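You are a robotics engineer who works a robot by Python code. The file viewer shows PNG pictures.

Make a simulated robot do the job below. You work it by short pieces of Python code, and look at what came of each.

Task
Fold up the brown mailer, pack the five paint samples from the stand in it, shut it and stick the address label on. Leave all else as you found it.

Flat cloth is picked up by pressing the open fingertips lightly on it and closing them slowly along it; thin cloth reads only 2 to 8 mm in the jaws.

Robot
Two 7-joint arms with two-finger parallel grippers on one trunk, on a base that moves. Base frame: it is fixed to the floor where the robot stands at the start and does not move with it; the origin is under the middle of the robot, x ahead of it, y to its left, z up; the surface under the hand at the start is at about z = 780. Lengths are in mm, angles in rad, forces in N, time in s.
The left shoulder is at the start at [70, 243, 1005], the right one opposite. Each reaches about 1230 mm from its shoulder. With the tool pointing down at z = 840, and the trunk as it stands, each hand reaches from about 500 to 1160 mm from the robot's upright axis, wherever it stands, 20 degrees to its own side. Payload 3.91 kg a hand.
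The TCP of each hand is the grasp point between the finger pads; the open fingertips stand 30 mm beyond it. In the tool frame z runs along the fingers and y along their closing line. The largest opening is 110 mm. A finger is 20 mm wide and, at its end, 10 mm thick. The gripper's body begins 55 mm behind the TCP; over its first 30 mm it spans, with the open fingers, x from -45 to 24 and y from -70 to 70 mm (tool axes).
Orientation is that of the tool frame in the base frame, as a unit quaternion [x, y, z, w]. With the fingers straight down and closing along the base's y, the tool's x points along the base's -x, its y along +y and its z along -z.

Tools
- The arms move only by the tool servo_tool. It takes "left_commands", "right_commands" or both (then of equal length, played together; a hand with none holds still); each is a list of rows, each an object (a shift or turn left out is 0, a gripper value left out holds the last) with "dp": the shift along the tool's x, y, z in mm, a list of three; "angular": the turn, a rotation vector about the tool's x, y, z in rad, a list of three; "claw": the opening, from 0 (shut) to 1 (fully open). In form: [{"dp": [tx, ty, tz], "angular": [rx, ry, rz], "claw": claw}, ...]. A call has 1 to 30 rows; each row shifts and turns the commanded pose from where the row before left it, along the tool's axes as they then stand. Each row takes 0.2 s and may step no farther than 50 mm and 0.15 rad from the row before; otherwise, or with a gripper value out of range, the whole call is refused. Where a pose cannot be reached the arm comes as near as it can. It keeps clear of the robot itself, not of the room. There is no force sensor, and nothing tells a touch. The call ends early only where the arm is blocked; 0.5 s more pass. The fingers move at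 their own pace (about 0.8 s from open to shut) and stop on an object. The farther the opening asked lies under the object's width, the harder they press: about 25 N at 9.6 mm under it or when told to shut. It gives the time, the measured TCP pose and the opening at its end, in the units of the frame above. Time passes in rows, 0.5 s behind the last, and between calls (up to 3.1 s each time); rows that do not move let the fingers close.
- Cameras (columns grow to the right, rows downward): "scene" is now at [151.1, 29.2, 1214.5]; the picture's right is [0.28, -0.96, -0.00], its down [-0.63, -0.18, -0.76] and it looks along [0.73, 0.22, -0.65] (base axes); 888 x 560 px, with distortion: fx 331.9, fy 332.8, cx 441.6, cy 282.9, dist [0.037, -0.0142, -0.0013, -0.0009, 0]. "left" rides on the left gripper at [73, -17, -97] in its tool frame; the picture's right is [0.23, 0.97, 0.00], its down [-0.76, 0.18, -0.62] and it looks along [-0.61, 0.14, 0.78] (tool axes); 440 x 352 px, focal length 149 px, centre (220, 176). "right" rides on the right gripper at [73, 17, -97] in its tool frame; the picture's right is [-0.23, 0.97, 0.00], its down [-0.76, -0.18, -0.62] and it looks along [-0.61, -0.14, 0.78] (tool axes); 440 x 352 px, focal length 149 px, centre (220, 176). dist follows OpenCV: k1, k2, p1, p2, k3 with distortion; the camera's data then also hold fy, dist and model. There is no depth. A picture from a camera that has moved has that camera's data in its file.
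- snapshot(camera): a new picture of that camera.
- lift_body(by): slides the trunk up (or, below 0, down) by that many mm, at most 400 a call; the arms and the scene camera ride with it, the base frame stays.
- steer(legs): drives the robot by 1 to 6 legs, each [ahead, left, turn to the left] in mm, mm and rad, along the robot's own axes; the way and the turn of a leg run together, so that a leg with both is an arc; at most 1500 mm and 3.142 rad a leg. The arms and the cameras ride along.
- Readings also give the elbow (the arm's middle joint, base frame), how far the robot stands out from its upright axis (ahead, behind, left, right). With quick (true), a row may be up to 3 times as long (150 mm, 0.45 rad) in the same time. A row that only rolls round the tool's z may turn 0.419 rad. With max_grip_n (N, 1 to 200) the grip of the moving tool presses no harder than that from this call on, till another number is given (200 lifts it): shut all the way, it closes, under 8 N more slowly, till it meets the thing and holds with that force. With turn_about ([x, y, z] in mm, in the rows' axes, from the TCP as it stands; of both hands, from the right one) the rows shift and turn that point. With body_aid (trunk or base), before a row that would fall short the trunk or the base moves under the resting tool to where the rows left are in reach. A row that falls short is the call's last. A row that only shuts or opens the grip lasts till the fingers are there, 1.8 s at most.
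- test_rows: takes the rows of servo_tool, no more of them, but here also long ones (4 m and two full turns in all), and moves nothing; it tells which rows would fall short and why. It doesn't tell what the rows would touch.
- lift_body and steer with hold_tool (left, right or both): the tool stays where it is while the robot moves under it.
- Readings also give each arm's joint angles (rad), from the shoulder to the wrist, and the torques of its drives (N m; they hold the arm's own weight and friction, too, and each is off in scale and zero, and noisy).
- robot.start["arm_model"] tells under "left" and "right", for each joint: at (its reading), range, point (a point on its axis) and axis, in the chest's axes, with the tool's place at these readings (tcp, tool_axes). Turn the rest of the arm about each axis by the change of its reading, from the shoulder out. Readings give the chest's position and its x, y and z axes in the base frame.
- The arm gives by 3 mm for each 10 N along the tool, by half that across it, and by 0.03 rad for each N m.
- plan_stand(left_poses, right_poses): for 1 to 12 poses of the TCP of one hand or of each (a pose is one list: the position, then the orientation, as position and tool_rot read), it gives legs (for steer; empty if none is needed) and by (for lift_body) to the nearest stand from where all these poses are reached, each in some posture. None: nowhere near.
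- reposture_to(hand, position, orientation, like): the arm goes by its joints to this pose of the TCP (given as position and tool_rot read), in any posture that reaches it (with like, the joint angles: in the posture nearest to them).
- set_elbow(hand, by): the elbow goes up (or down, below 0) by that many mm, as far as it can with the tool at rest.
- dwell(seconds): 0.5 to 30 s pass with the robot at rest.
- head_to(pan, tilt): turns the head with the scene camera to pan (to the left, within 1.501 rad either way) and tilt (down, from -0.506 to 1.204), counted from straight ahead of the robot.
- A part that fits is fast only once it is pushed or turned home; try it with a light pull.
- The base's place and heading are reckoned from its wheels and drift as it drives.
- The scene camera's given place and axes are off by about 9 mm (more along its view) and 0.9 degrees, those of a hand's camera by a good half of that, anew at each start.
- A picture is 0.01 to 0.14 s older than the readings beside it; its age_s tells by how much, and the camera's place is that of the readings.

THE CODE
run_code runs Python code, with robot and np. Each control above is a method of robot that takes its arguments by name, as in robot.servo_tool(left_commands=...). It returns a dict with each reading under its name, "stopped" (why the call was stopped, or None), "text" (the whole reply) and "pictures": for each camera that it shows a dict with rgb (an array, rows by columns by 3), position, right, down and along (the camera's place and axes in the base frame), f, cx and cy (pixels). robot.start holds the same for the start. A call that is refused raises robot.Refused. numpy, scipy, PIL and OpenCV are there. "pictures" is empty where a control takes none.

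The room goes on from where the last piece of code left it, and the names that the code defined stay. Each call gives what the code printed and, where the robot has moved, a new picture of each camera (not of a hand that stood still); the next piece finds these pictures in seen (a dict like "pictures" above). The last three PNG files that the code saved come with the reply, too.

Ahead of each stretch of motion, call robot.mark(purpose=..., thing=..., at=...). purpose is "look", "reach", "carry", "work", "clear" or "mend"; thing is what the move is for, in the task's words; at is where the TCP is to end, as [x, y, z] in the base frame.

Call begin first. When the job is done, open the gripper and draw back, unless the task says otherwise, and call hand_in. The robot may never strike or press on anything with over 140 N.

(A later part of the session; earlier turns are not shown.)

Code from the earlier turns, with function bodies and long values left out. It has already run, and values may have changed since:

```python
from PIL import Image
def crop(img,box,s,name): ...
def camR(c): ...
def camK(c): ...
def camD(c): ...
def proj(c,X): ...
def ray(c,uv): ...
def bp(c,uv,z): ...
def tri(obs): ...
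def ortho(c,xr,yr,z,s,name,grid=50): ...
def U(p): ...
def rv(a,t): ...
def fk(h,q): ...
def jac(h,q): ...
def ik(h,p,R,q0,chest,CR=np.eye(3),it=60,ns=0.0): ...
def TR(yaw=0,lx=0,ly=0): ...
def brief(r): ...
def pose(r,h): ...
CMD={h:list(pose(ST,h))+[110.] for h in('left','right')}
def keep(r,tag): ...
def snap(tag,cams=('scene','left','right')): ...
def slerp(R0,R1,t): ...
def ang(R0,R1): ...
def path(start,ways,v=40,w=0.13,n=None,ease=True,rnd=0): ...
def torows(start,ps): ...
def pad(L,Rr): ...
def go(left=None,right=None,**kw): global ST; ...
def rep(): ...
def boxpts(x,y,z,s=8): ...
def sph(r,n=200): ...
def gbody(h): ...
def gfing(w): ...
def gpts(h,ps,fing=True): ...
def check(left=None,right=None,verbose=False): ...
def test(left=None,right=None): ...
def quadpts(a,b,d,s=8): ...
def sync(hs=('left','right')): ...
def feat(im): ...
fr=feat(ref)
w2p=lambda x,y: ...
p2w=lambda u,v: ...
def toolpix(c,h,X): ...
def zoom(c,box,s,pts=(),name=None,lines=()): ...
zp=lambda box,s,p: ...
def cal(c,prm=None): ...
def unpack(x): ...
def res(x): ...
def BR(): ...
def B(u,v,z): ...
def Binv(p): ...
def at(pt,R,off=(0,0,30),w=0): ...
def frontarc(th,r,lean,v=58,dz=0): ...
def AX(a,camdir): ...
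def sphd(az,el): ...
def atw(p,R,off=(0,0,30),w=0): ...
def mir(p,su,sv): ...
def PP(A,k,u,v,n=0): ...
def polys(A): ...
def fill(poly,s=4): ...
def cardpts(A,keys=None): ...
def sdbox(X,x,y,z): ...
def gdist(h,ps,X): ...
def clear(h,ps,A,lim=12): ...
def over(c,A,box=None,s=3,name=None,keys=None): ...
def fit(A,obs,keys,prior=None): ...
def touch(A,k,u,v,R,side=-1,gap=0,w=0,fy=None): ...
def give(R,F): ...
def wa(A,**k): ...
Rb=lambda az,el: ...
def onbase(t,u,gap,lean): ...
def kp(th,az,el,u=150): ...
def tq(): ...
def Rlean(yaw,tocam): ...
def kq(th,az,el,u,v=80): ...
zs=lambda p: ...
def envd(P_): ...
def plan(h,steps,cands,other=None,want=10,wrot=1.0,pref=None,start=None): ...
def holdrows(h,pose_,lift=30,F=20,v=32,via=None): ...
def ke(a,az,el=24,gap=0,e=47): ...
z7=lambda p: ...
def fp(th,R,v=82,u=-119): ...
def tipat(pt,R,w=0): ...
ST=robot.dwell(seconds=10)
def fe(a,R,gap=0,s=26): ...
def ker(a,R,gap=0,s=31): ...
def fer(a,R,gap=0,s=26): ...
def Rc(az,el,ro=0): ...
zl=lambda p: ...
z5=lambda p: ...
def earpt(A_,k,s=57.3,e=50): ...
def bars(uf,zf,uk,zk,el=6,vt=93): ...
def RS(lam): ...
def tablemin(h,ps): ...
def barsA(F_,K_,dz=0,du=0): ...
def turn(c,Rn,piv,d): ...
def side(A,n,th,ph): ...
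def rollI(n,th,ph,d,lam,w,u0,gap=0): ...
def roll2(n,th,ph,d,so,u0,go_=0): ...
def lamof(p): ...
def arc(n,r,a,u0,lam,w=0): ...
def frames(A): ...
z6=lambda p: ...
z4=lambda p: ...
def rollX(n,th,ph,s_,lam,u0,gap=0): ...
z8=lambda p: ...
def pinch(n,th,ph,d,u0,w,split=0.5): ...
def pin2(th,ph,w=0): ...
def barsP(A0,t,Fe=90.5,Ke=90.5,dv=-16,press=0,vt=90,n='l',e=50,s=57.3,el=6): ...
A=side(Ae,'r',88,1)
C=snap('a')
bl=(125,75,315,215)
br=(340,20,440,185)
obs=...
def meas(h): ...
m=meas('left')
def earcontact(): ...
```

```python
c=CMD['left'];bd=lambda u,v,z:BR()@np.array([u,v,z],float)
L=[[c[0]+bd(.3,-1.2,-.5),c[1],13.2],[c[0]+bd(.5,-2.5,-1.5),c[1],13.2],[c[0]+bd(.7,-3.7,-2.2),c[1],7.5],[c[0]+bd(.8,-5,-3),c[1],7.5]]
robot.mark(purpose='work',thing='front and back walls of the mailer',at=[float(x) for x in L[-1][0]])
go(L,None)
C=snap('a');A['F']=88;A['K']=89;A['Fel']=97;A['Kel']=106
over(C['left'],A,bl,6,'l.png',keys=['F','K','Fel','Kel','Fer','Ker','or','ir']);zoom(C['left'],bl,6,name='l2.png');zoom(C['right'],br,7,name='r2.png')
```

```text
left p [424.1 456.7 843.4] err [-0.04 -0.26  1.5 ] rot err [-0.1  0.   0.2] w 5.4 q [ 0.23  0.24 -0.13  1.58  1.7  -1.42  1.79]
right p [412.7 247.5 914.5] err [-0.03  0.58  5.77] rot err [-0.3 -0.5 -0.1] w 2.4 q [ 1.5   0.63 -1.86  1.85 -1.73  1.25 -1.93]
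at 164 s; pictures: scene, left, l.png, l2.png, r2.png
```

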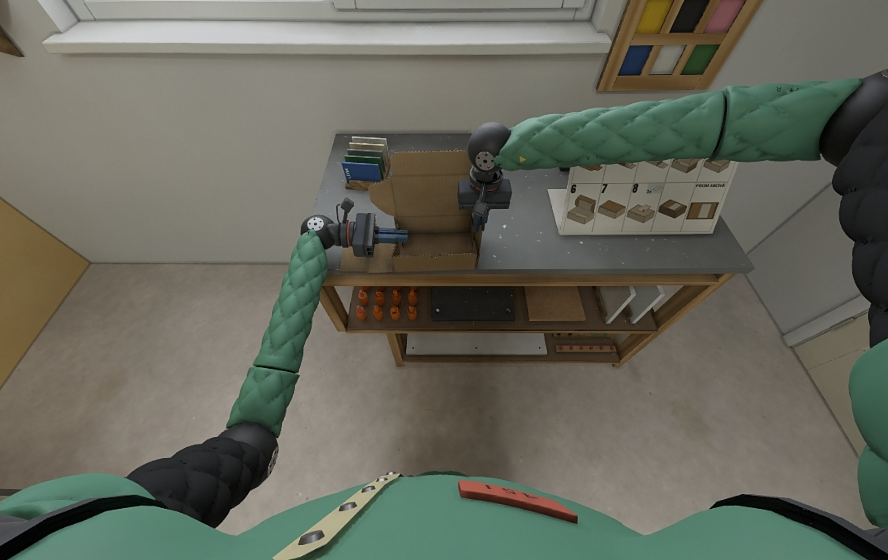

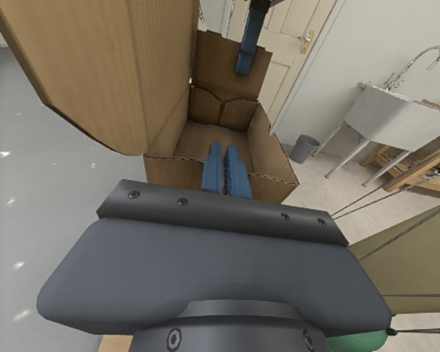

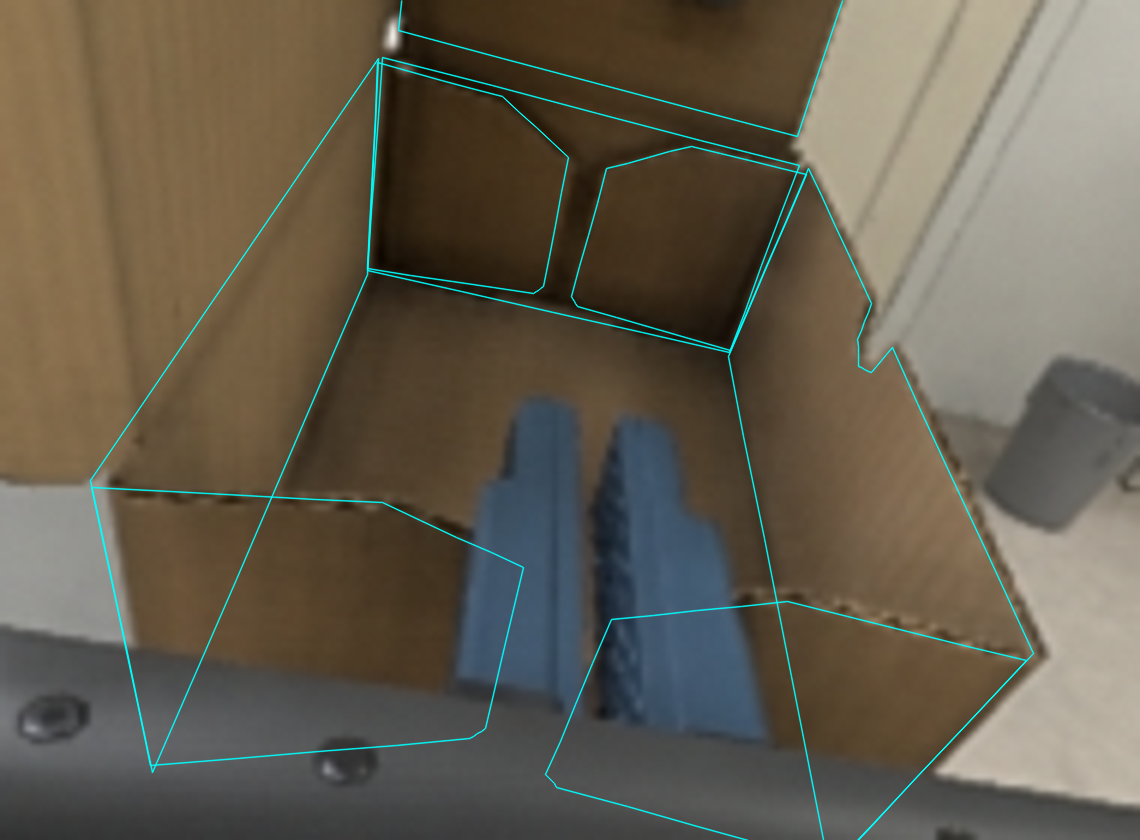

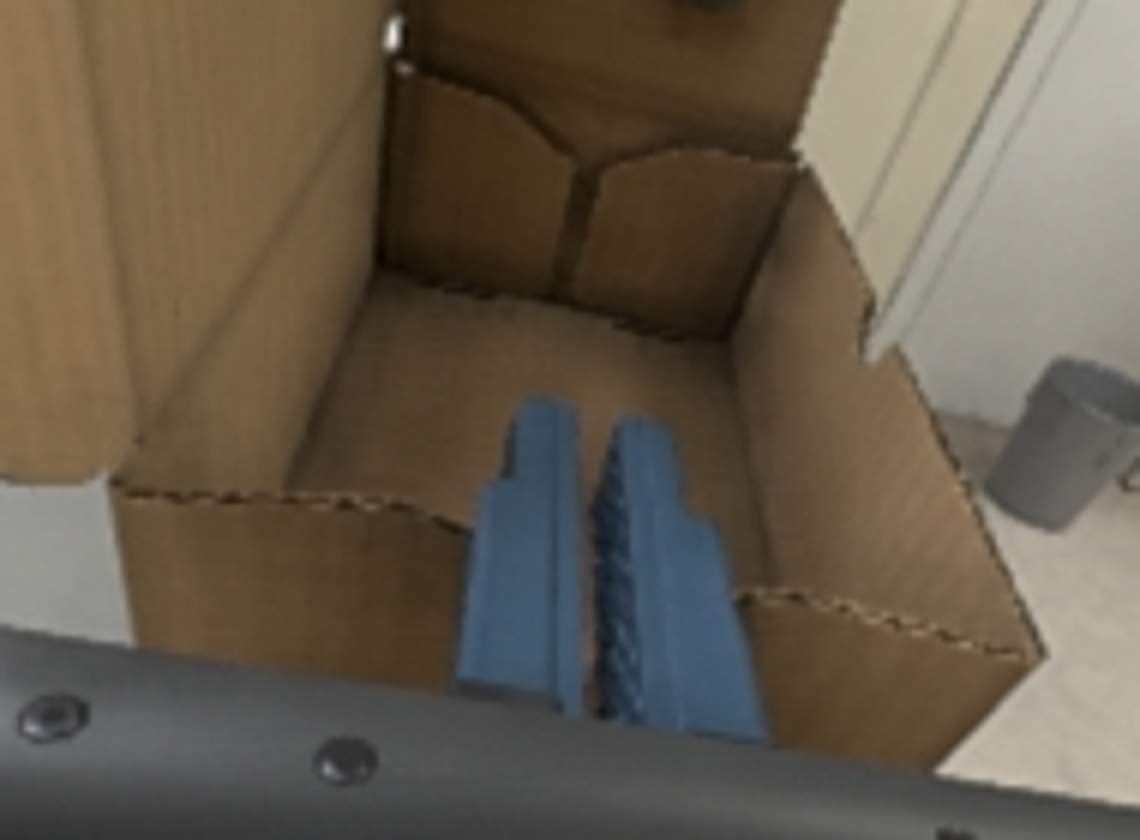

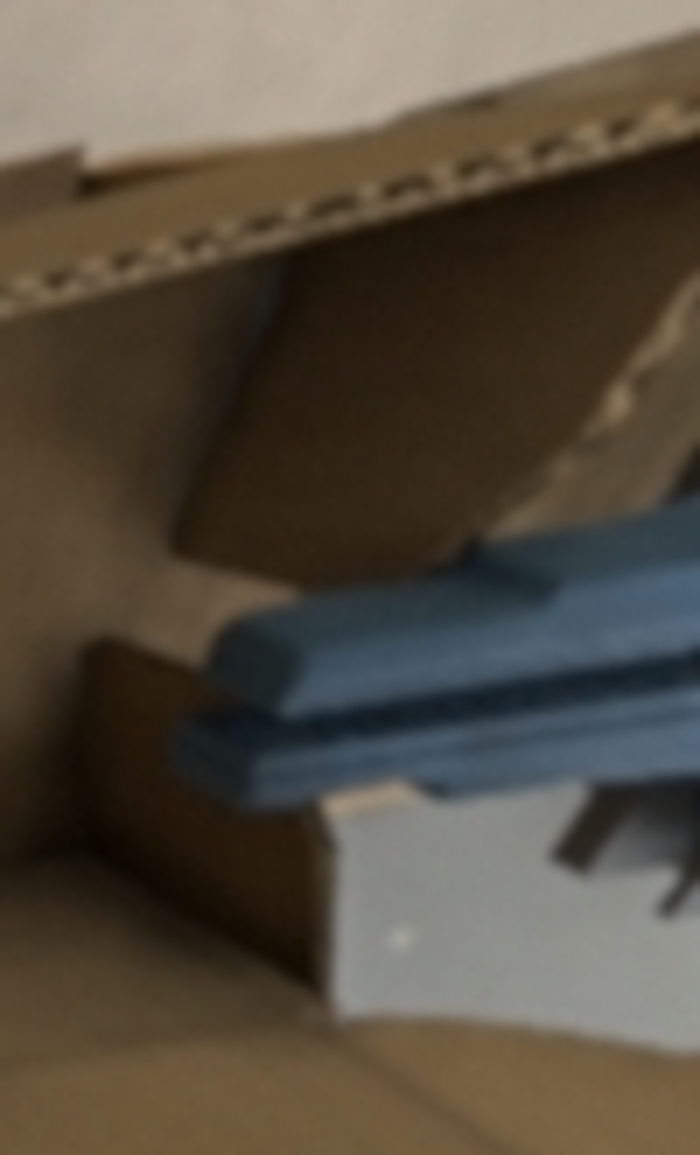

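```python
obs=[(C['left'],k,u,v,zp(bl,6,p)) for k,u,v,p in [('Kel',133.5,105,(115,490)),('Kel',131,143,(395,508)),('F',-135.3,105,(1042,655)),('Fel',-131,143,(790,597)),('F',-135.3,-105,(805,165)),('Fer',-131,-143,(688,148)),('Fer',-117,-167,(600,167)),('Ker',131,-143,(508,100)),('Ker',117,-167,(575,162)),('base',66.7,-105,(378,266)),('base',-66.7,-105,(728,342))]]
obs+=[(C['right'],k,u,v,zp(br,7,p)) for k,u,v,p in [('Fel',-69,164,(178,535)),('Kel',69,164,(88,650)),('Kel',133.5,105,(332,1005)),('Kel',131,143,(335,845))]]
fit(A,obs,['x','y','F','K','Fel','Kel','Fer','Ker']);earcontact()
```

```text
{'x': 427.2, 'y': 359.1, 'F': 87.9, 'K': 90.8, 'Fel': 97.7, 'Kel': 107.2, 'Fer': 87.2, 'Ker': 81.0} res [-1.   0.1  0.  -0.1 -1.1 -0.3 -0.   0.4  0.7  0.5  0.7 -0.3  1.2  0.3 -0.1  0.2 -0.6  0.1 -1.7  1.4  0.   2.4 -0.3 -0.2 -0.6 -1.9 -1.  -0.6 -0.1
 -0.8]
Fel from tip 28.7 s,e [49.9 57. ] chamfer s 53.2
Kel from tip 20.0 s,e [51.8 55.2] chamfer s 54.3
at 164 s; pictures: none, as the robot has not moved
```

```python
c=CMD['right'];m=meas('right')
R1=BR()@TR(0,0,-8);R2=BR()@TR(0,0,-32)
def Itip(v,z,lam,w,u0=-22,n='r'):
    "pose with the inner face of the inner finger's tip at (v,z)"
    s=1 if n=='l' else -1;R=BR()@TR(0,0,s*lam);return [B(u0,v,z)-R@np.array([0,-s*w/2,30]),R,w]
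print(Binv(m[0]+m[1]@[0,0,30]))
Rr=[c,c,[c[0]+[0,0,3],c[1],20],[c[0]+[0,-3,6],c[1],44]]
Rr+=path(Rr[-1],[Itip(-98,146,6,46,-19),Itip(-140,150,22,46),Itip(-168,142,32,46)],v=18,w=0.1,rnd=8)
cl=CMD['left'];L=[[cl[0]+[0,0,-1.3],cl[1],cl[2]],[cl[0]+[0,0,-2.6],cl[1],cl[2]]]
check(L,Rr)
for p in Rr[3:]: print(np.round(Binv(p[0]+p[1]@[0,p[2]/2,30])),np.round(Binv(p[0]+p[1]@[0,-p[2]/2,30])),[clear('right',p,side(A,'r',*t),10) for t in((35,60),(45,55),(55,45))])
```

```text
[ -18.38 -110.62  104.3 ]
13 rows {'left ikerr': (-0.0, 12), 'left margin': (0.6, 0), 'left zmin': (748.94, 0), 'left body zmin': (799.26, 1), 'left sheet': (424.13, 1), 'left stand': (175.91, 12), 'left disp': (556.8, 12), 'left wall': (462.33, 0), 'right ikerr': (-0.0, 12), 'right margin': (0.6, 12), 'right zmin': (878.56, 1), 'right body zmin': (945.0, 12), 'right sheet': (118.46, 12), 'right stand': (301.62, 1), 'right disp': (300.92, 12), 'right wall': (428.66, 12), 'hands': (154.13, 3)}
{'left': array([ 0.26,  0.35, -0.28,  1.55,  1.83, -1.3 ,  1.75]), 'right': array([ 1.22,  0.93, -1.52,  1.85, -1.43,  1.  , -2.4 ])}
[-19. -92. 105.] [ -19. -136.  104.] [{}, {'f:ir': 0.4}, {'f:ir': -4.5}]
[-19. -93. 111.] [ -19. -137.  110.] [{}, {'f:ir': -0.8}, {'f:ir': -2.6}]
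[-19. -95. 124.] [ -19. -140.  122.] [{}, {'f:ir': -0.3}, {'f:ir': 1.2}]
[-19. -98. 141.] [ -19. -144.  137.] [{}, {}, {'f:ir': 10.0}]
[ -20. -109.  147.] [ -20. -154.  139.] [{}, {}, {}]
[ -21. -123.  148.] [ -21. -168.  136.] [{}, {}, {}]
[ -22. -138.  149.] [ -22. -181.  133.] [{}, {}, {}]
[ -22. -152.  146.] [ -22. -193.  126.] [{}, {}, {}]
[ -22. -163.  143.] [ -22. -203.  120.] [{}, {}, {}]
[ -22. -168.  142.] [ -22. -207.  118.] [{}, {}, {}]
at 164 s; pictures: none, as the robot has not moved
```

```python
robot.mark(purpose='reach',thing='right inner panel of the mailer',at=[float(x) for x in Rr[-1][0]])
go(L,Rr)
A=side(A,'r',45,55)
C=snap('a')
over(C['scene'],A,(330,150,560,310),4,'s.png')
over(C['left'],A,(110,10,330,215),4,'l.png')
over(C['right'],A,None,2,'r.png')
```

```text
left p [424.5 456.1 842.6] err [ 0.36 -0.86  3.3 ] rot err [-0.2 -0.  -0. ] w 4.8 q [ 0.23  0.23 -0.13  1.58  1.7  -1.43  1.79]
right p [411.7 155.9 936.1] err [-1.08  0.89  0.65] rot err [-0.1 -0.3  0.2] w 46.1 q [ 1.35  0.94 -1.68  1.87 -1.38  0.92 -2.4 ]
at 167 s; pictures: scene, right, s.png, l.png, r.png
```

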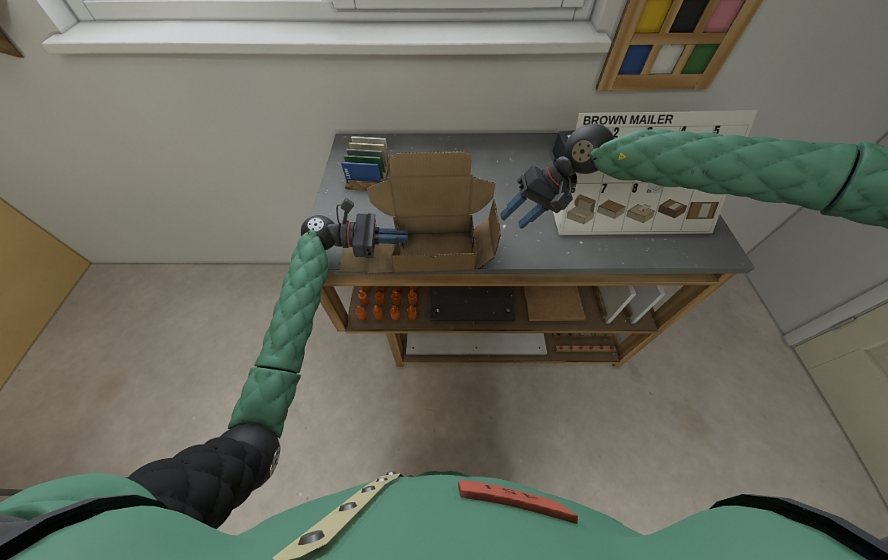

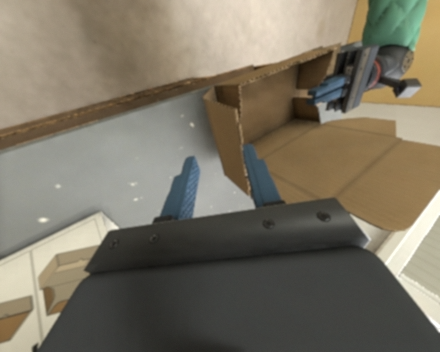

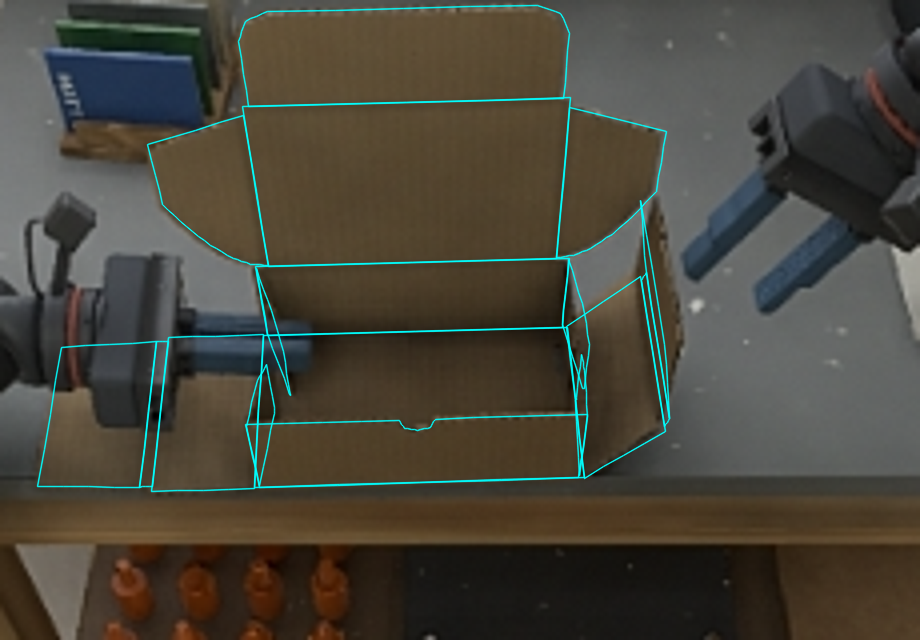

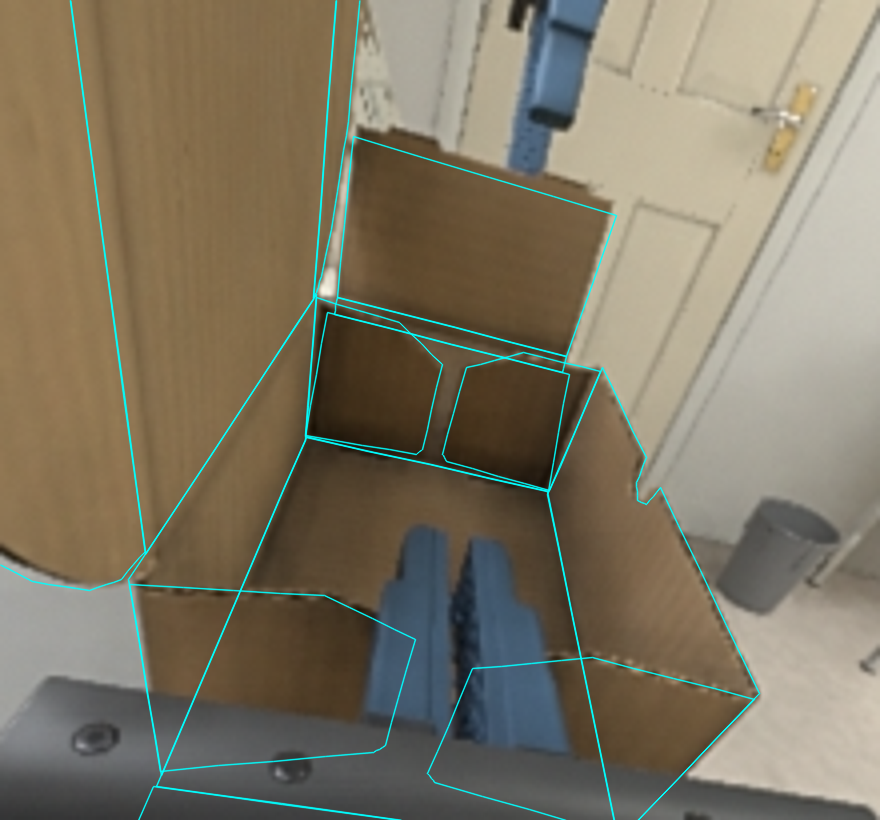

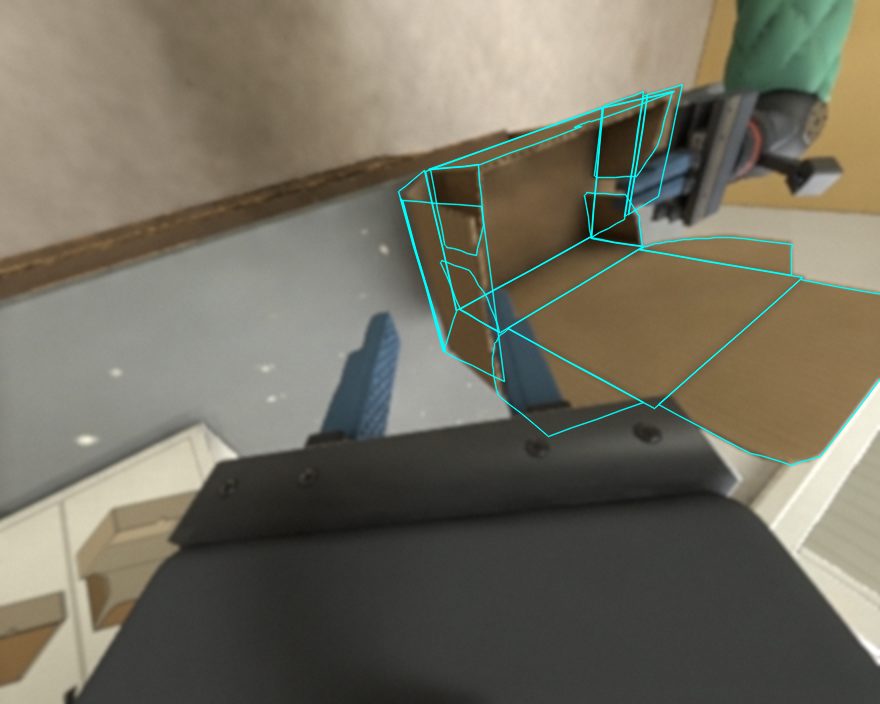

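```python
bs=(465,190,525,280);br=(185,70,275,210)
a=np.array(over(C['scene'],A,bs,9,keys=['or','ir','sr']));b=np.array(zoom(C['scene'],bs,9));Image.fromarray(np.hstack([b,a])).save('s.png')
a=np.array(over(C['right'],A,br,6,keys=['or','ir','sr']));b=np.array(zoom(C['right'],br,6));Image.fromarray(np.hstack([b,a])).save('r.png')
```

```text
at 167 s; pictures: s.png, r.png
```

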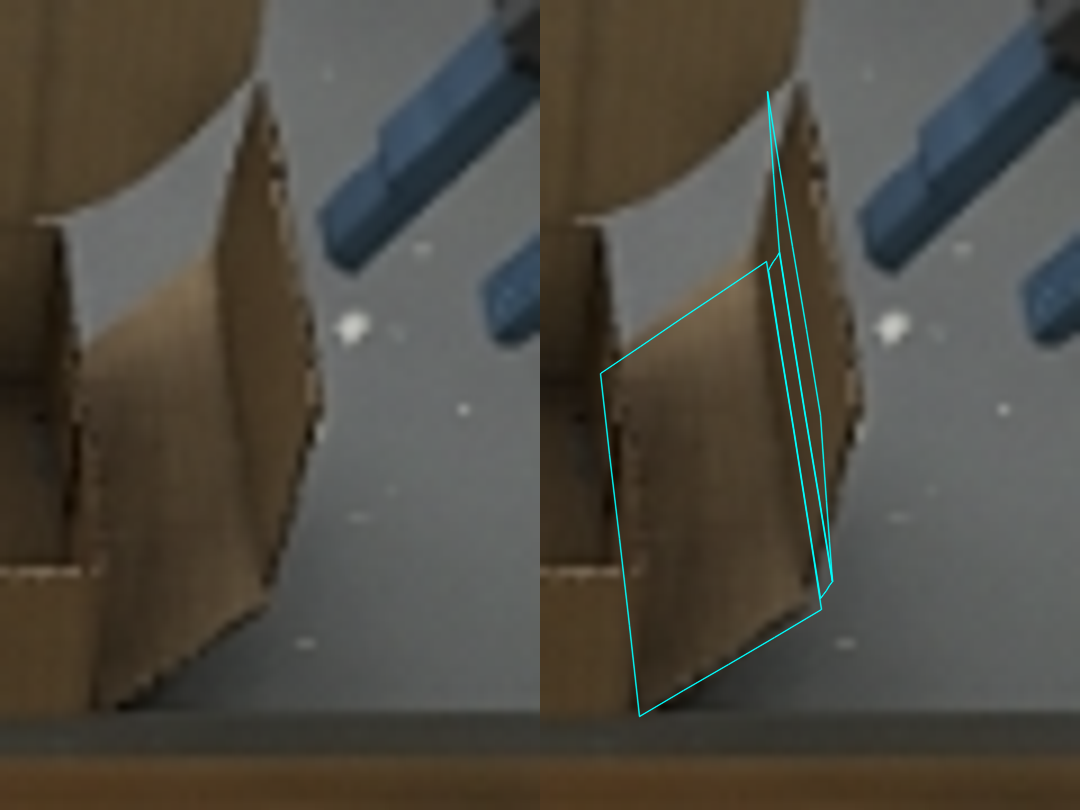

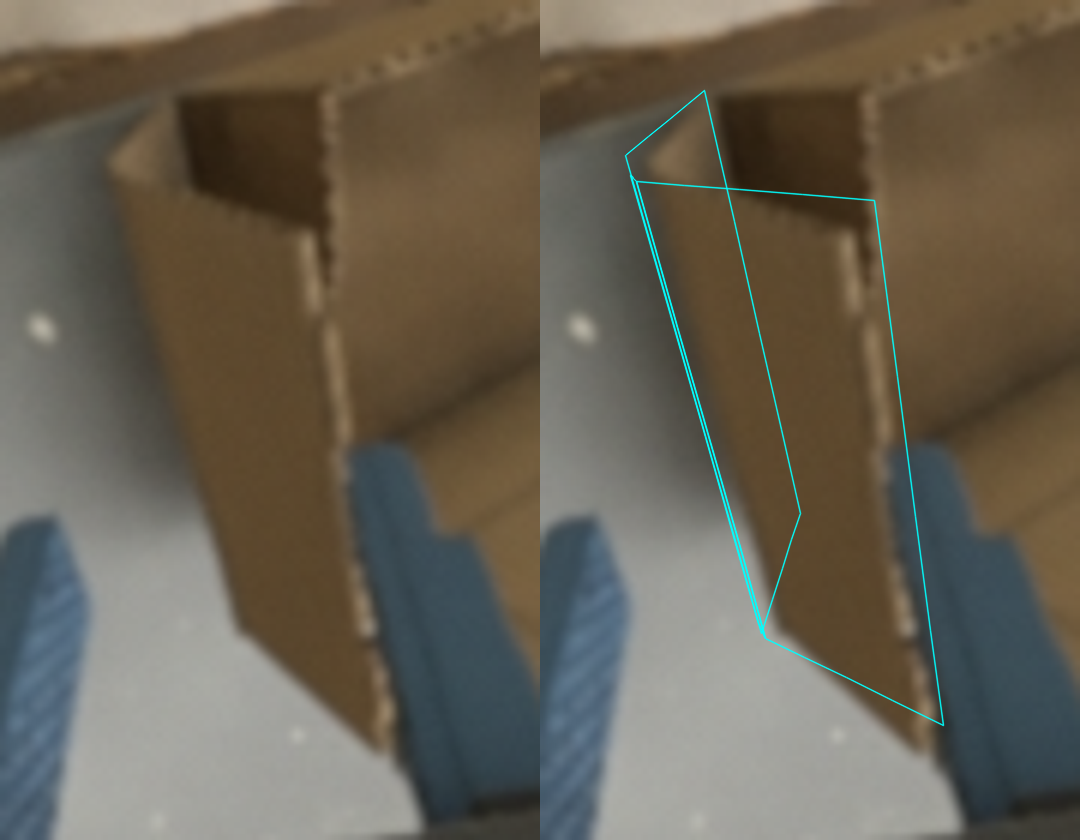

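```python
obs=[(C['scene'],k,u,v,zp(bs,9,p)) for k,u,v,p in [('ir',61,-250,(262,82)),('ir',-61,-250,(320,410)),('or',-67.5,-175.5,(268,600)),('or',67.5,-175.5,(215,255))]]
obs+=[(C['right'],k,u,v,zp(br,6,p)) for k,u,v,p in [('or',-67.5,-175.5,(108,158)),('ir',-61,-250,(312,232)),('ir',61,-250,(385,755)),('ir',63.5,-183.5,(240,632))]]
fit(A,obs,['or','sr','ir'])
for th,ph,d,so in [(52,75,35,55),(52,90,35,55),(60,75,35,55),(60,90,35,55),(70,75,35,54),(70,90,35,54),(80,75,35,52),(80,90,35,52),(90.5,60,35,52),(90.5,75,35,52),(90.5,95,34,50),(90.5,115,35,44),(90.5,135,38,34),(90.5,155,42,24),(90.5,170,45,20),(90.5,180,46,20)]:
    p=roll2('r',th,ph,d,so,-22);lam=np.degrees(np.arccos(-p[1][2,2]))
    q,e,mg,_=ik('right',p[0],p[1],np.array(ST['right_joint angles']),np.array(ST['chest position']),np.array(ST['chest axes']).T,it=60,ns=0.05)
    print((th,ph,d,so),'lam',round(lam),'w',round(p[2],1),np.round(Binv(p[0])),clear('right',p,side(A,'r',th,ph),4),'ik',round(e,1),round(mg,2),round(envd(gpts('right',p))),tablemin('right',[p]))
```

```text
{'or': 49.5, 'sr': 22.7, 'ir': 16.7} res [-0.1 -0.5 -0.2 -0.9  0.2  0.2 -0.  -0.2 -0.1 -1.4 -1.1 -1.6  0.2 -0.2  0.3  0.8]
(52, 75, 35, 55) lam 73 w 43.4 [ -23. -167.   75.] {'f:or': 1.8, 'f:ir': 1.1} ik 0.0 0.09 67 24.4
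(52, 90, 35, 55) lam 62 w 41.5 [ -23. -161.   77.] {'f:or': 1.9, 'f:ir': 1.2} ik 0.0 0.18 80 36.4
(60, 75, 35, 55) lam 65 w 43.5 [ -23. -156.   83.] {'f:or': 1.7, 'f:ir': 1.1} ik 0.0 0.17 84 41.4
(60, 90, 35, 55) lam 54 w 41.5 [ -23. -150.   84.] {'f:or': 1.9, 'f:ir': 1.2} ik 0.0 0.31 97 41.8
(70, 75, 35, 54) lam 56 w 44.0 [ -23. -142.   89.] {'f:or': 1.8, 'f:ir': 1.2} ik 0.0 0.3 104 45.8
(70, 90, 35, 54) lam 45 w 41.9 [ -23. -135.   89.] {'f:or': 1.3, 'f:ir': 1.2} ik 0.0 0.5 120 46.3
(80, 75, 35, 52) lam 48 w 45.2 [ -24. -126.   92.] {'f:or': 1.1, 'f:ir': 1.2} ik 0.0 0.47 125 47.6
(80, 90, 35, 52) lam 37 w 42.8 [ -23. -120.   91.] {'f:or': 1.4, 'f:ir': 1.1} ik 0.0 0.67 142 48.2
(90.5, 60, 35, 52) lam 48 w 47.0 [ -24. -116.   94.] {'f:Fer': 2.1, 'f:or': 1.1, 'f:ir': 1.1} ik 0.0 0.49 134 49.3
(90.5, 75, 35, 52) lam 37 w 45.2 [ -23. -110.   93.] {'f:Fer': 2.3, 'f:or': 1.0, 'f:ir': 1.1} ik 0.0 0.7 152 50.0
(90.5, 95, 34, 50) lam 26 w 41.8 [ -23. -104.   89.] {'f:Fer': 2.1, 'f:or': 1.4, 'f:ir': 1.1} ik 0.0 0.7 171 48.9
(90.5, 115, 35, 44) lam 19 w 39.7 [ -23. -101.   81.] {'f:Fer': 2.2, 'f:or': 1.5, 'f:ir': 1.5} ik 0.0 0.71 182 43.5
(90.5, 135, 38, 34) lam 16 w 36.5 [ -23. -100.   70.] {'f:Fer': 2.5, 'f:or': 1.0, 'f:ir': 1.5} ik 0.0 0.72 184 33.8
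(90.5, 155, 42, 24) lam 14 w 28.6 [ -23. -103.   59.] {'f:Fer': 2.3, 'f:or': 1.4, 'f:ir': 1.6} ik 0.0 0.73 182 24.1
(90.5, 170, 45, 20) lam 9 w 18.7 [ -23. -105.   53.] {'f:Fer': 2.3, 'f:or': 1.4, 'f:sr': 1.7, 'f:ir': 1.2} ik 0.0 0.74 183 20.5
(90.5, 180, 46, 20) lam 2 w 10.7 [ -22. -106.   52.] {'f:Fer': 2.4, 'f:or': 1.2, 'f:sr': -1.3, 'f:ir': -1.3} ik 0.0 0.75 188 21.1
at 167 s; pictures: none, as the robot has not moved
```

```python
def quant(rows,w0,n='r',step=3.2):
    "keeps opening changes over 3 mm; the outer finger stays on its way"
    s=1 if n=='l' else -1;out=[];w=w0
    for i,p in enumerate(rows):
        nx=rows[min(i+1,len(rows)-1)][2];t=(p[2]+nx)/2
        if abs(t-w)>=step:w=t
        out.append([p[0]+p[1]@[0,s*(p[2]-w)/2,0],p[1],w])
    return out
def keys2(n,ks,ns,u0):
    out=[];st=[]
    for a,b,m_ in zip(ks,ks[1:],ns):
        for t in np.arange(1,m_+1)/m_:
            k=np.array(a)+t*(np.array(b)-np.array(a));out.append(roll2(n,*k,u0));st.append(k)
    return out,st
u0=-22
app=path(CMD['right'],[Itip(-170,112,44,50),rollI('r',50,42,37,50,50,u0,gap=3)],v=14,w=0.09,rnd=6)[:-1]
ap2=[(50,44,37,51,50),(51,54,36.5,52,50),(51,65,36,53,50),(52,76,35.5,54.5,50),(52,87,35,56,46.5),(53,95,35,57,46.5)]
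r2=[rollI('r',*k,u0) for k in ap2]
ks=[(53,100,35,53),(60,97,35,53),(70,94,35,53),(80,93,35,52),(90,95,34,50)]
r3,st=keys2('r',ks,[2,2,2,3],u0);r3=[roll2('r',*ks[0],u0)]+r3;st=[ks[0]]+st
r3=quant(r3,46.5)
for p in app: p[2]=50
Rr=app+r2+r3
check(None,Rr)
for p,k in zip(Rr,[(49.5,39.5)]*len(app)+ap2+st): print(np.round(k[:2]),round(np.degrees(np.arccos(-p[1][2,2]))),round(p[2],1),'I',np.round(Binv(p[0]+p[1]@[0,p[2]/2,30])),'O',np.round(Binv(p[0]+p[1]@[0,-p[2]/2,30])),clear('right',p,side(A,'r',k[0],k[1]),8))
test(None,Rr)
```

```text
22 rows {'right ikerr': (-0.0, 21), 'right margin': (0.28, 11), 'right zmin': (812.69, 11), 'right body zmin': (828.17, 11), 'right sheet': (79.29, 6), 'right stand': (316.4, 21), 'right disp': (283.45, 11), 'right wall': (428.13, 1), 'hands': (132.23, 21)}
{'left': array([ 0.27,  0.38, -0.31,  1.55,  1.86, -1.27,  1.74]), 'right': array([ 1.04,  0.74, -1.39,  1.81, -1.73,  1.09, -2.16])}
[50. 40.] 33 50 I [ -22. -167.  140.] O [ -22. -208.  112.] {}
[50. 40.] 36 50 I [ -22. -167.  133.] O [ -22. -208.  103.] {}
[50. 40.] 40 50 I [ -22. -168.  123.] O [ -22. -207.   91.] {'f:ir': 5.9}
[50. 40.] 43 50 I [ -22. -169.  114.] O [ -22. -206.   79.] {'f:ir': 6.4}
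[50. 40.] 47 50 I [ -22. -167.  104.] O [ -23. -201.   68.] {'f:ir': 4.3}
[50. 40.] 49 50 I [ -22. -164.   97.] O [ -23. -197.   59.] {'f:ir': 2.2}
[50 44] 51 50 I [ -22. -158.   94.] O [ -23. -190.   55.] {'f:ir': 1.0}
[51 54] 52 50 I [ -22. -149.   94.] O [ -23. -179.   54.] {'f:ir': 1.0}
[51 65] 53 50 I [ -22. -140.   91.] O [ -23. -171.   51.] {'f:ir': 1.3}
[52 76] 54 50 I [ -22. -132.   87.] O [ -23. -161.   46.] {'f:ir': 1.2}
[52 87] 56 46.5 I [ -22. -127.   83.] O [ -23. -153.   44.] {'f:ir': 1.1}
[53 95] 57 46.5 I [ -22. -122.   80.] O [ -23. -147.   41.] {'f:or': 6.6, 'f:ir': 1.2}
[ 53 100] 56 40.7 I [ -22. -120.   78.] O [ -23. -142.   44.] {'f:or': 1.2, 'f:sr': 5.1, 'f:ir': 1.4}
[56. 98.] 54 40.7 I [ -22. -116.   79.] O [ -23. -140.   46.] {'f:or': 1.2, 'f:sr': 5.3, 'f:ir': 1.2}
[60. 97.] 51 40.7 I [ -22. -112.   80.] O [ -23. -137.   48.] {'f:or': 1.1, 'f:sr': 5.5, 'f:ir': 0.9}
[65. 96.] 47 40.7 I [ -22. -105.   80.] O [ -23. -133.   50.] {'f:or': 1.1, 'f:sr': 5.6, 'f:ir': 0.7}
[70. 94.] 44 40.7 I [-22. -99.  80.] O [ -23. -128.   52.] {'f:or': 1.1, 'f:sr': 5.8, 'f:ir': 0.6}
[75. 94.] 39 40.7 I [-22. -92.  79.] O [ -23. -124.   53.] {'f:or': 1.2, 'f:sr': 6.1, 'f:ir': 0.5}
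[80. 93.] 35 40.7 I [-22. -86.  77.] O [ -23. -119.   54.] {'f:or': 1.4, 'f:sr': 6.5, 'f:ir': 0.5}
[83. 94.] 32 40.7 I [-22. -82.  76.] O [ -23. -116.   54.] {'f:or': 1.7, 'f:sr': 6.8, 'f:ir': 0.6}
[87. 94.] 29 40.7 I [-22. -78.  74.] O [ -24. -113.   54.] {'f:Fer': 5.5, 'f:or': 1.9, 'f:sr': 7.2, 'f:ir': 0.7}
[90. 95.] 27 40.7 I [-22. -74.  71.] O [ -24. -110.   53.] {'f:Fer': 2.6, 'f:or': 1.4, 'f:sr': 7.6, 'f:ir': 0.9}
every row is in reach
at 167 s; pictures: scene
```

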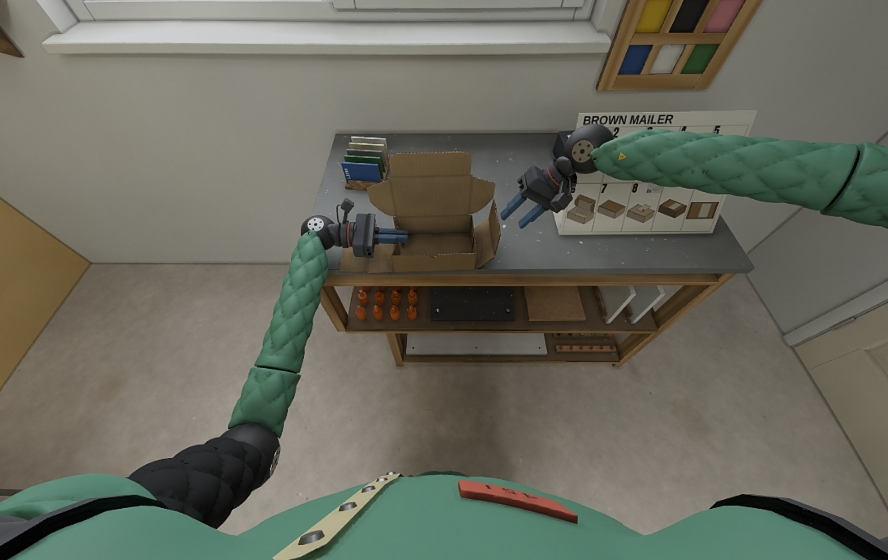

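```python
app=path(CMD['right'],[Itip(-178,118,42,50),rollI('r',50,42,37,50,50,u0,gap=3)],v=14,w=0.09,rnd=6)[:-1]
for p in app: p[2]=50
Rr=app+r2+r3;check(None,Rr)
robot.mark(purpose='work',thing='right side wall of the mailer',at=[float(x) for x in Rr[-1][0]])
go(None,Rr)
A=side(A,'r',90,95);A['Fer']=90;A['Ker']=90
C=snap('a')
over(C['scene'],A,(330,150,560,310),4,'s.png')
zoom(C['left'],(125,50,315,215),6,name='l.png')
over(C['right'],A,None,2,'r.png')
```

```text
22 rows {'right ikerr': (-0.0, 21), 'right margin': (0.28, 11), 'right zmin': (812.69, 11), 'right body zmin': (828.17, 11), 'right sheet': (79.29, 6), 'right stand': (316.4, 21), 'right disp': (283.45, 11), 'right wall': (427.97, 2), 'hands': (132.23, 21)}
{'left': array([ 0.27,  0.38, -0.31,  1.55,  1.86, -1.27,  1.74]), 'right': array([ 1.04,  0.74, -1.39,  1.81, -1.73,  1.09, -2.16])}
left p [424.8 456.1 842.8] err [ 0.66 -0.86  3.5 ] rot err [-0.2 -0.1 -0.1] w 4.8 q [ 0.23  0.23 -0.13  1.58  1.7  -1.43  1.78]
right p [407.4 250.7 869.8] err [-0.34 -2.47  0.55] rot err [ 0.  -0.1 -0.2] w 40.8 q [ 1.39  0.75 -1.84  1.83 -1.57  0.81 -2.12]
at 172 s; pictures: scene, right, s.png, l.png, r.png
```

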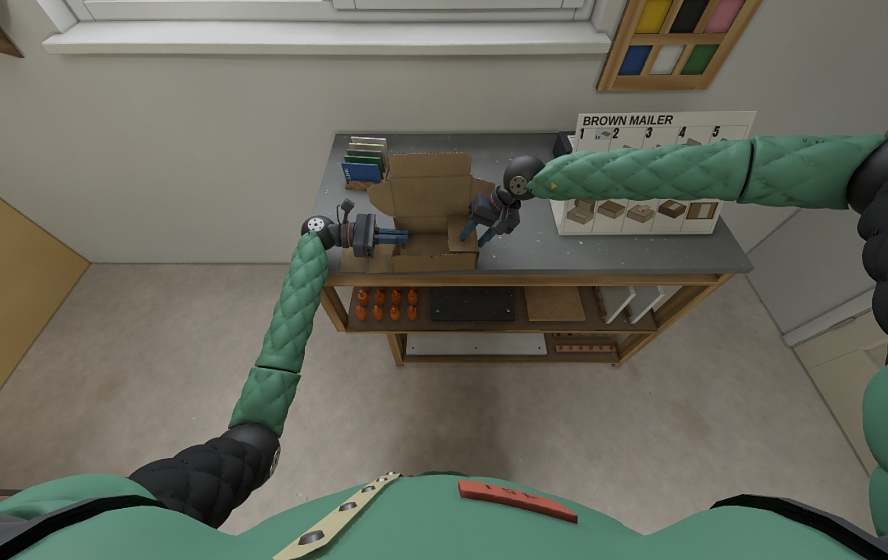

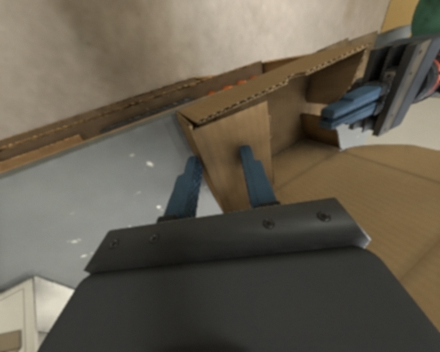

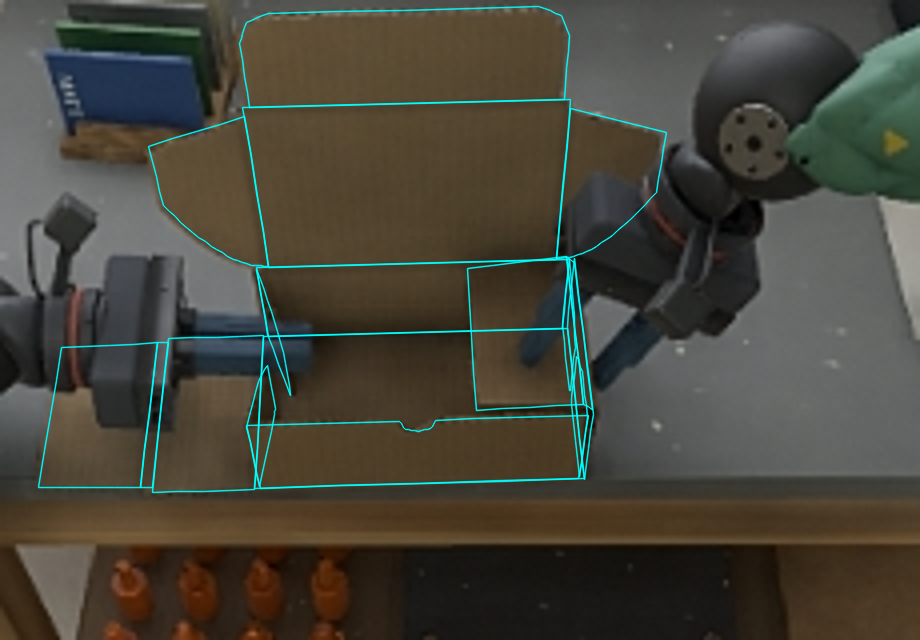

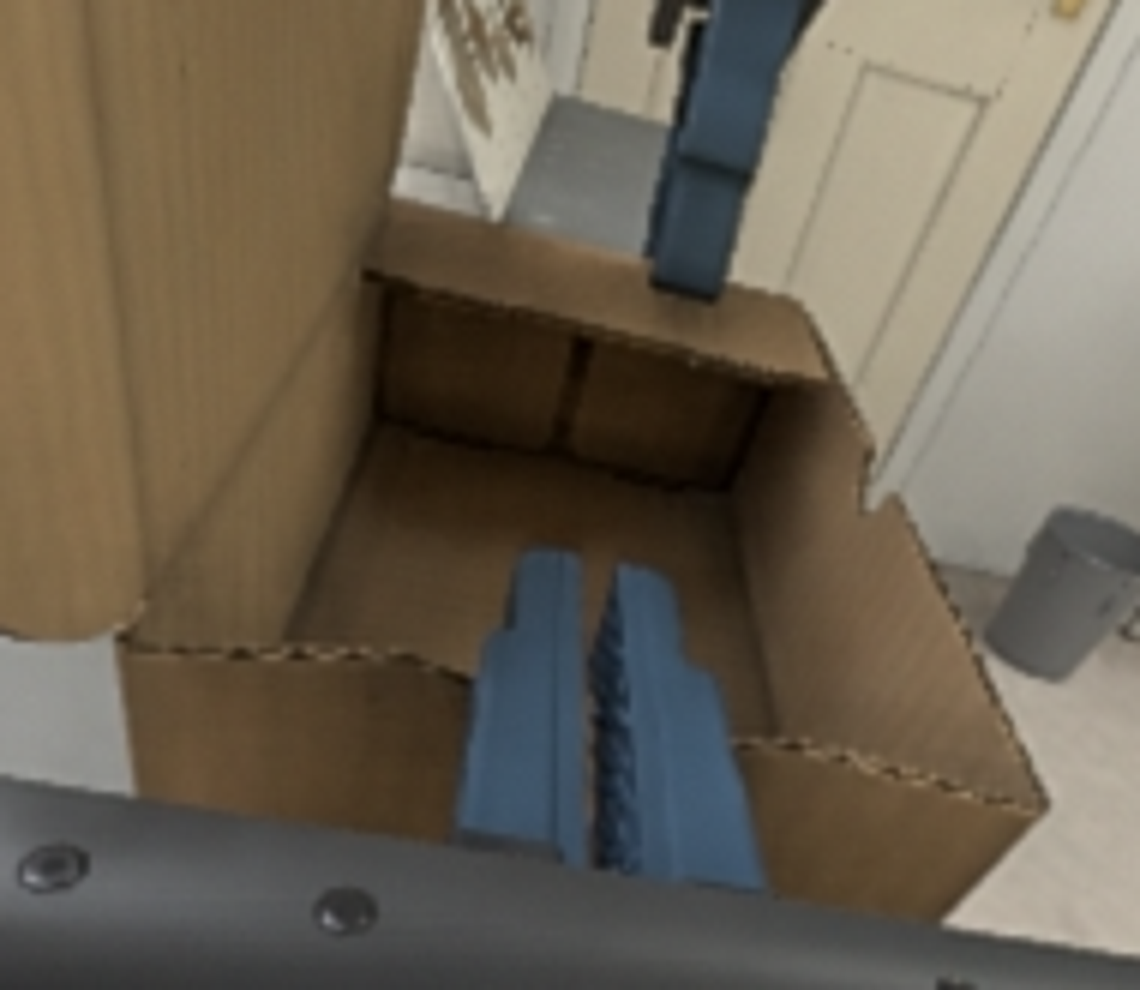

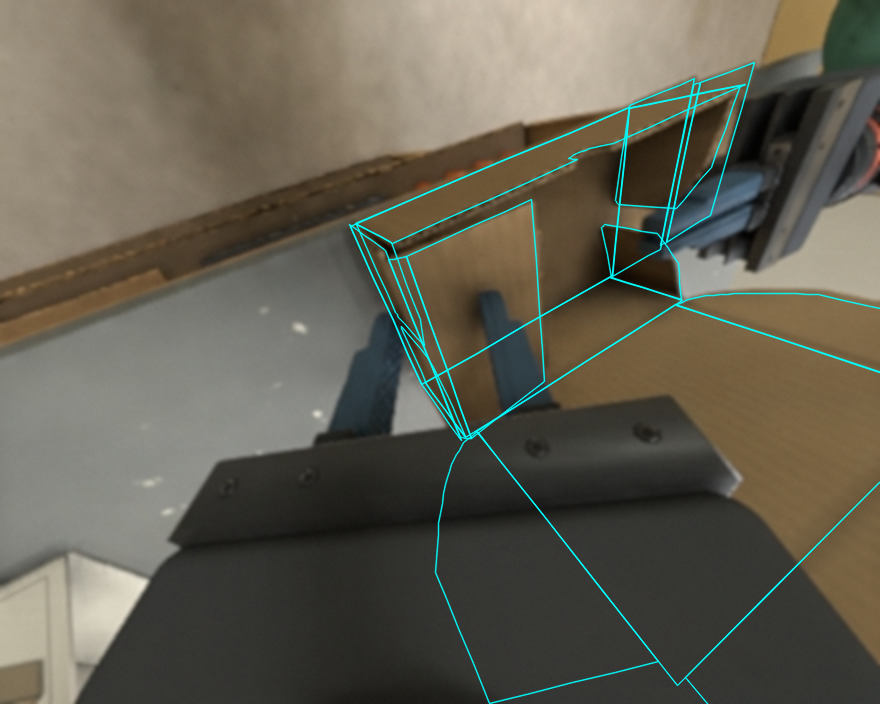

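```python
ks=[(90,95,34,50),(90,115,35,44),(90,135,38,34),(90,155,42,25),(90,166,45,21)]
r4,st=keys2('r',ks,[3,3,3,3],u0)
for i,p in enumerate(r4): p[0]=p[0]+bd(0,1.5*min(1,(i+1)/2),0)
r4=quant(r4,CMD['right'][2]);check(None,r4)
for p,k in zip(r4,st): print(np.round(k[:2]),round(np.degrees(np.arccos(-p[1][2,2]))),round(p[2],1),'I',np.round(Binv(p[0]+p[1]@[0,p[2]/2,30])),'O',np.round(Binv(p[0]+p[1]@[0,-p[2]/2,30])),clear('right',p,side(A,'r',k[0],k[1]),8))
robot.mark(purpose='work',thing='right inner panel of the mailer',at=[float(x) for x in r4[-1][0]])
go(None,r4)
A=side(A,'r',90,166)
C=snap('a')
over(C['scene'],A,(330,150,560,310),4,'s.png')
zoom(C['left'],(125,50,315,215),6,name='l.png')
zoom(C['right'],(150,80,330,230),6,name='r.png')
```

```text
12 rows {'right ikerr': (-0.0, 11), 'right margin': (0.7, 0), 'right zmin': (801.45, 11), 'right body zmin': (877.95, 11), 'right sheet': (173.99, 0), 'right stand': (288.89, 11), 'right disp': (344.29, 0), 'right wall': (438.95, 2), 'hands': (120.76, 11)}
{'left': array([ 0.26,  0.35, -0.27,  1.55,  1.83, -1.3 ,  1.75]), 'right': array([ 1.27,  0.65, -1.72,  1.77, -1.82,  1.16, -1.98])}
[ 90. 102.] 24 40.7 I [-22. -72.  68.] O [ -24. -109.   51.] {'f:Fer': 4.1, 'f:or': 0.7, 'f:sr': 7.2, 'f:ir': 0.7}
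[ 90. 108.] 22 40.7 I [-22. -71.  64.] O [ -24. -108.   49.] {'f:Fer': 3.1, 'f:or': 0.4, 'f:sr': 6.7, 'f:ir': 2.3}
[ 90. 115.] 20 40.7 I [-22. -70.  60.] O [ -24. -108.   47.] {'f:Fer': 3.3, 'f:or': 0.0, 'f:sr': 6.7, 'f:ir': 2.5}
[ 90. 122.] 19 40.7 I [-22. -70.  56.] O [ -24. -108.   43.] {'f:Fer': 3.5, 'f:or': -0.2, 'f:sr': 7.4, 'f:ir': 3.0}
[ 90. 128.] 17 37.3 I [-22. -73.  51.] O [ -24. -108.   40.] {'f:Fer': 3.3, 'f:or': -0.4, 'f:sr': 7.9, 'f:ir': 1.4}
[ 90. 135.] 16 37.3 I [-22. -73.  47.] O [ -23. -108.   36.] {'f:Fer': 3.1, 'f:or': 0.1, 'f:ir': 3.2}
[ 90. 142.] 15 33.0 I [-22. -76.  42.] O [ -23. -108.   33.] {'f:Fer': 3.0, 'f:or': 0.3, 'f:ir': 1.3}
[ 90. 148.] 14 33.0 I [-22. -76.  38.] O [ -23. -108.   30.] {'f:Fer': 3.1, 'f:or': -0.0, 'f:ir': 4.0}
[ 90. 155.] 12 27.3 I [-22. -82.  33.] O [ -23. -108.   27.] {'f:Fer': 3.4, 'f:or': -0.3, 'f:ir': 1.9}
[ 90. 159.] 11 27.3 I [-22. -82.  31.] O [ -23. -108.   26.] {'f:Fer': 3.0, 'f:or': -0.0, 'f:sr': 7.7, 'f:ir': 3.5}
[ 90. 162.] 10 22.9 I [-22. -86.  28.] O [ -23. -108.   24.] {'f:Fer': 3.1, 'f:or': 0.0, 'f:sr': 7.1, 'f:ir': 1.5}
[ 90. 166.] 9 22.9 I [-22. -86.  26.] O [ -23. -108.   23.] {'f:Fer': 3.3, 'f:or': -0.3, 'f:sr': 6.5, 'f:ir': 3.9}
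left p [425.1 456.7 843.6] err [ 0.96 -0.26  4.3 ] rot err [-0.2 -0.3 -0. ] w 5.5 q [ 0.23  0.23 -0.13  1.58  1.69 -1.43  1.78]
right p [408.8 257.7 837.1] err [0.53 1.05 2.7 ] rot err [ 0.1 -0.5 -0. ] w 24.9 q [ 1.46  0.62 -1.96  1.8  -1.73  1.   -1.92]
at 174 s; pictures: scene, right, s.png, l.png, r.png
```

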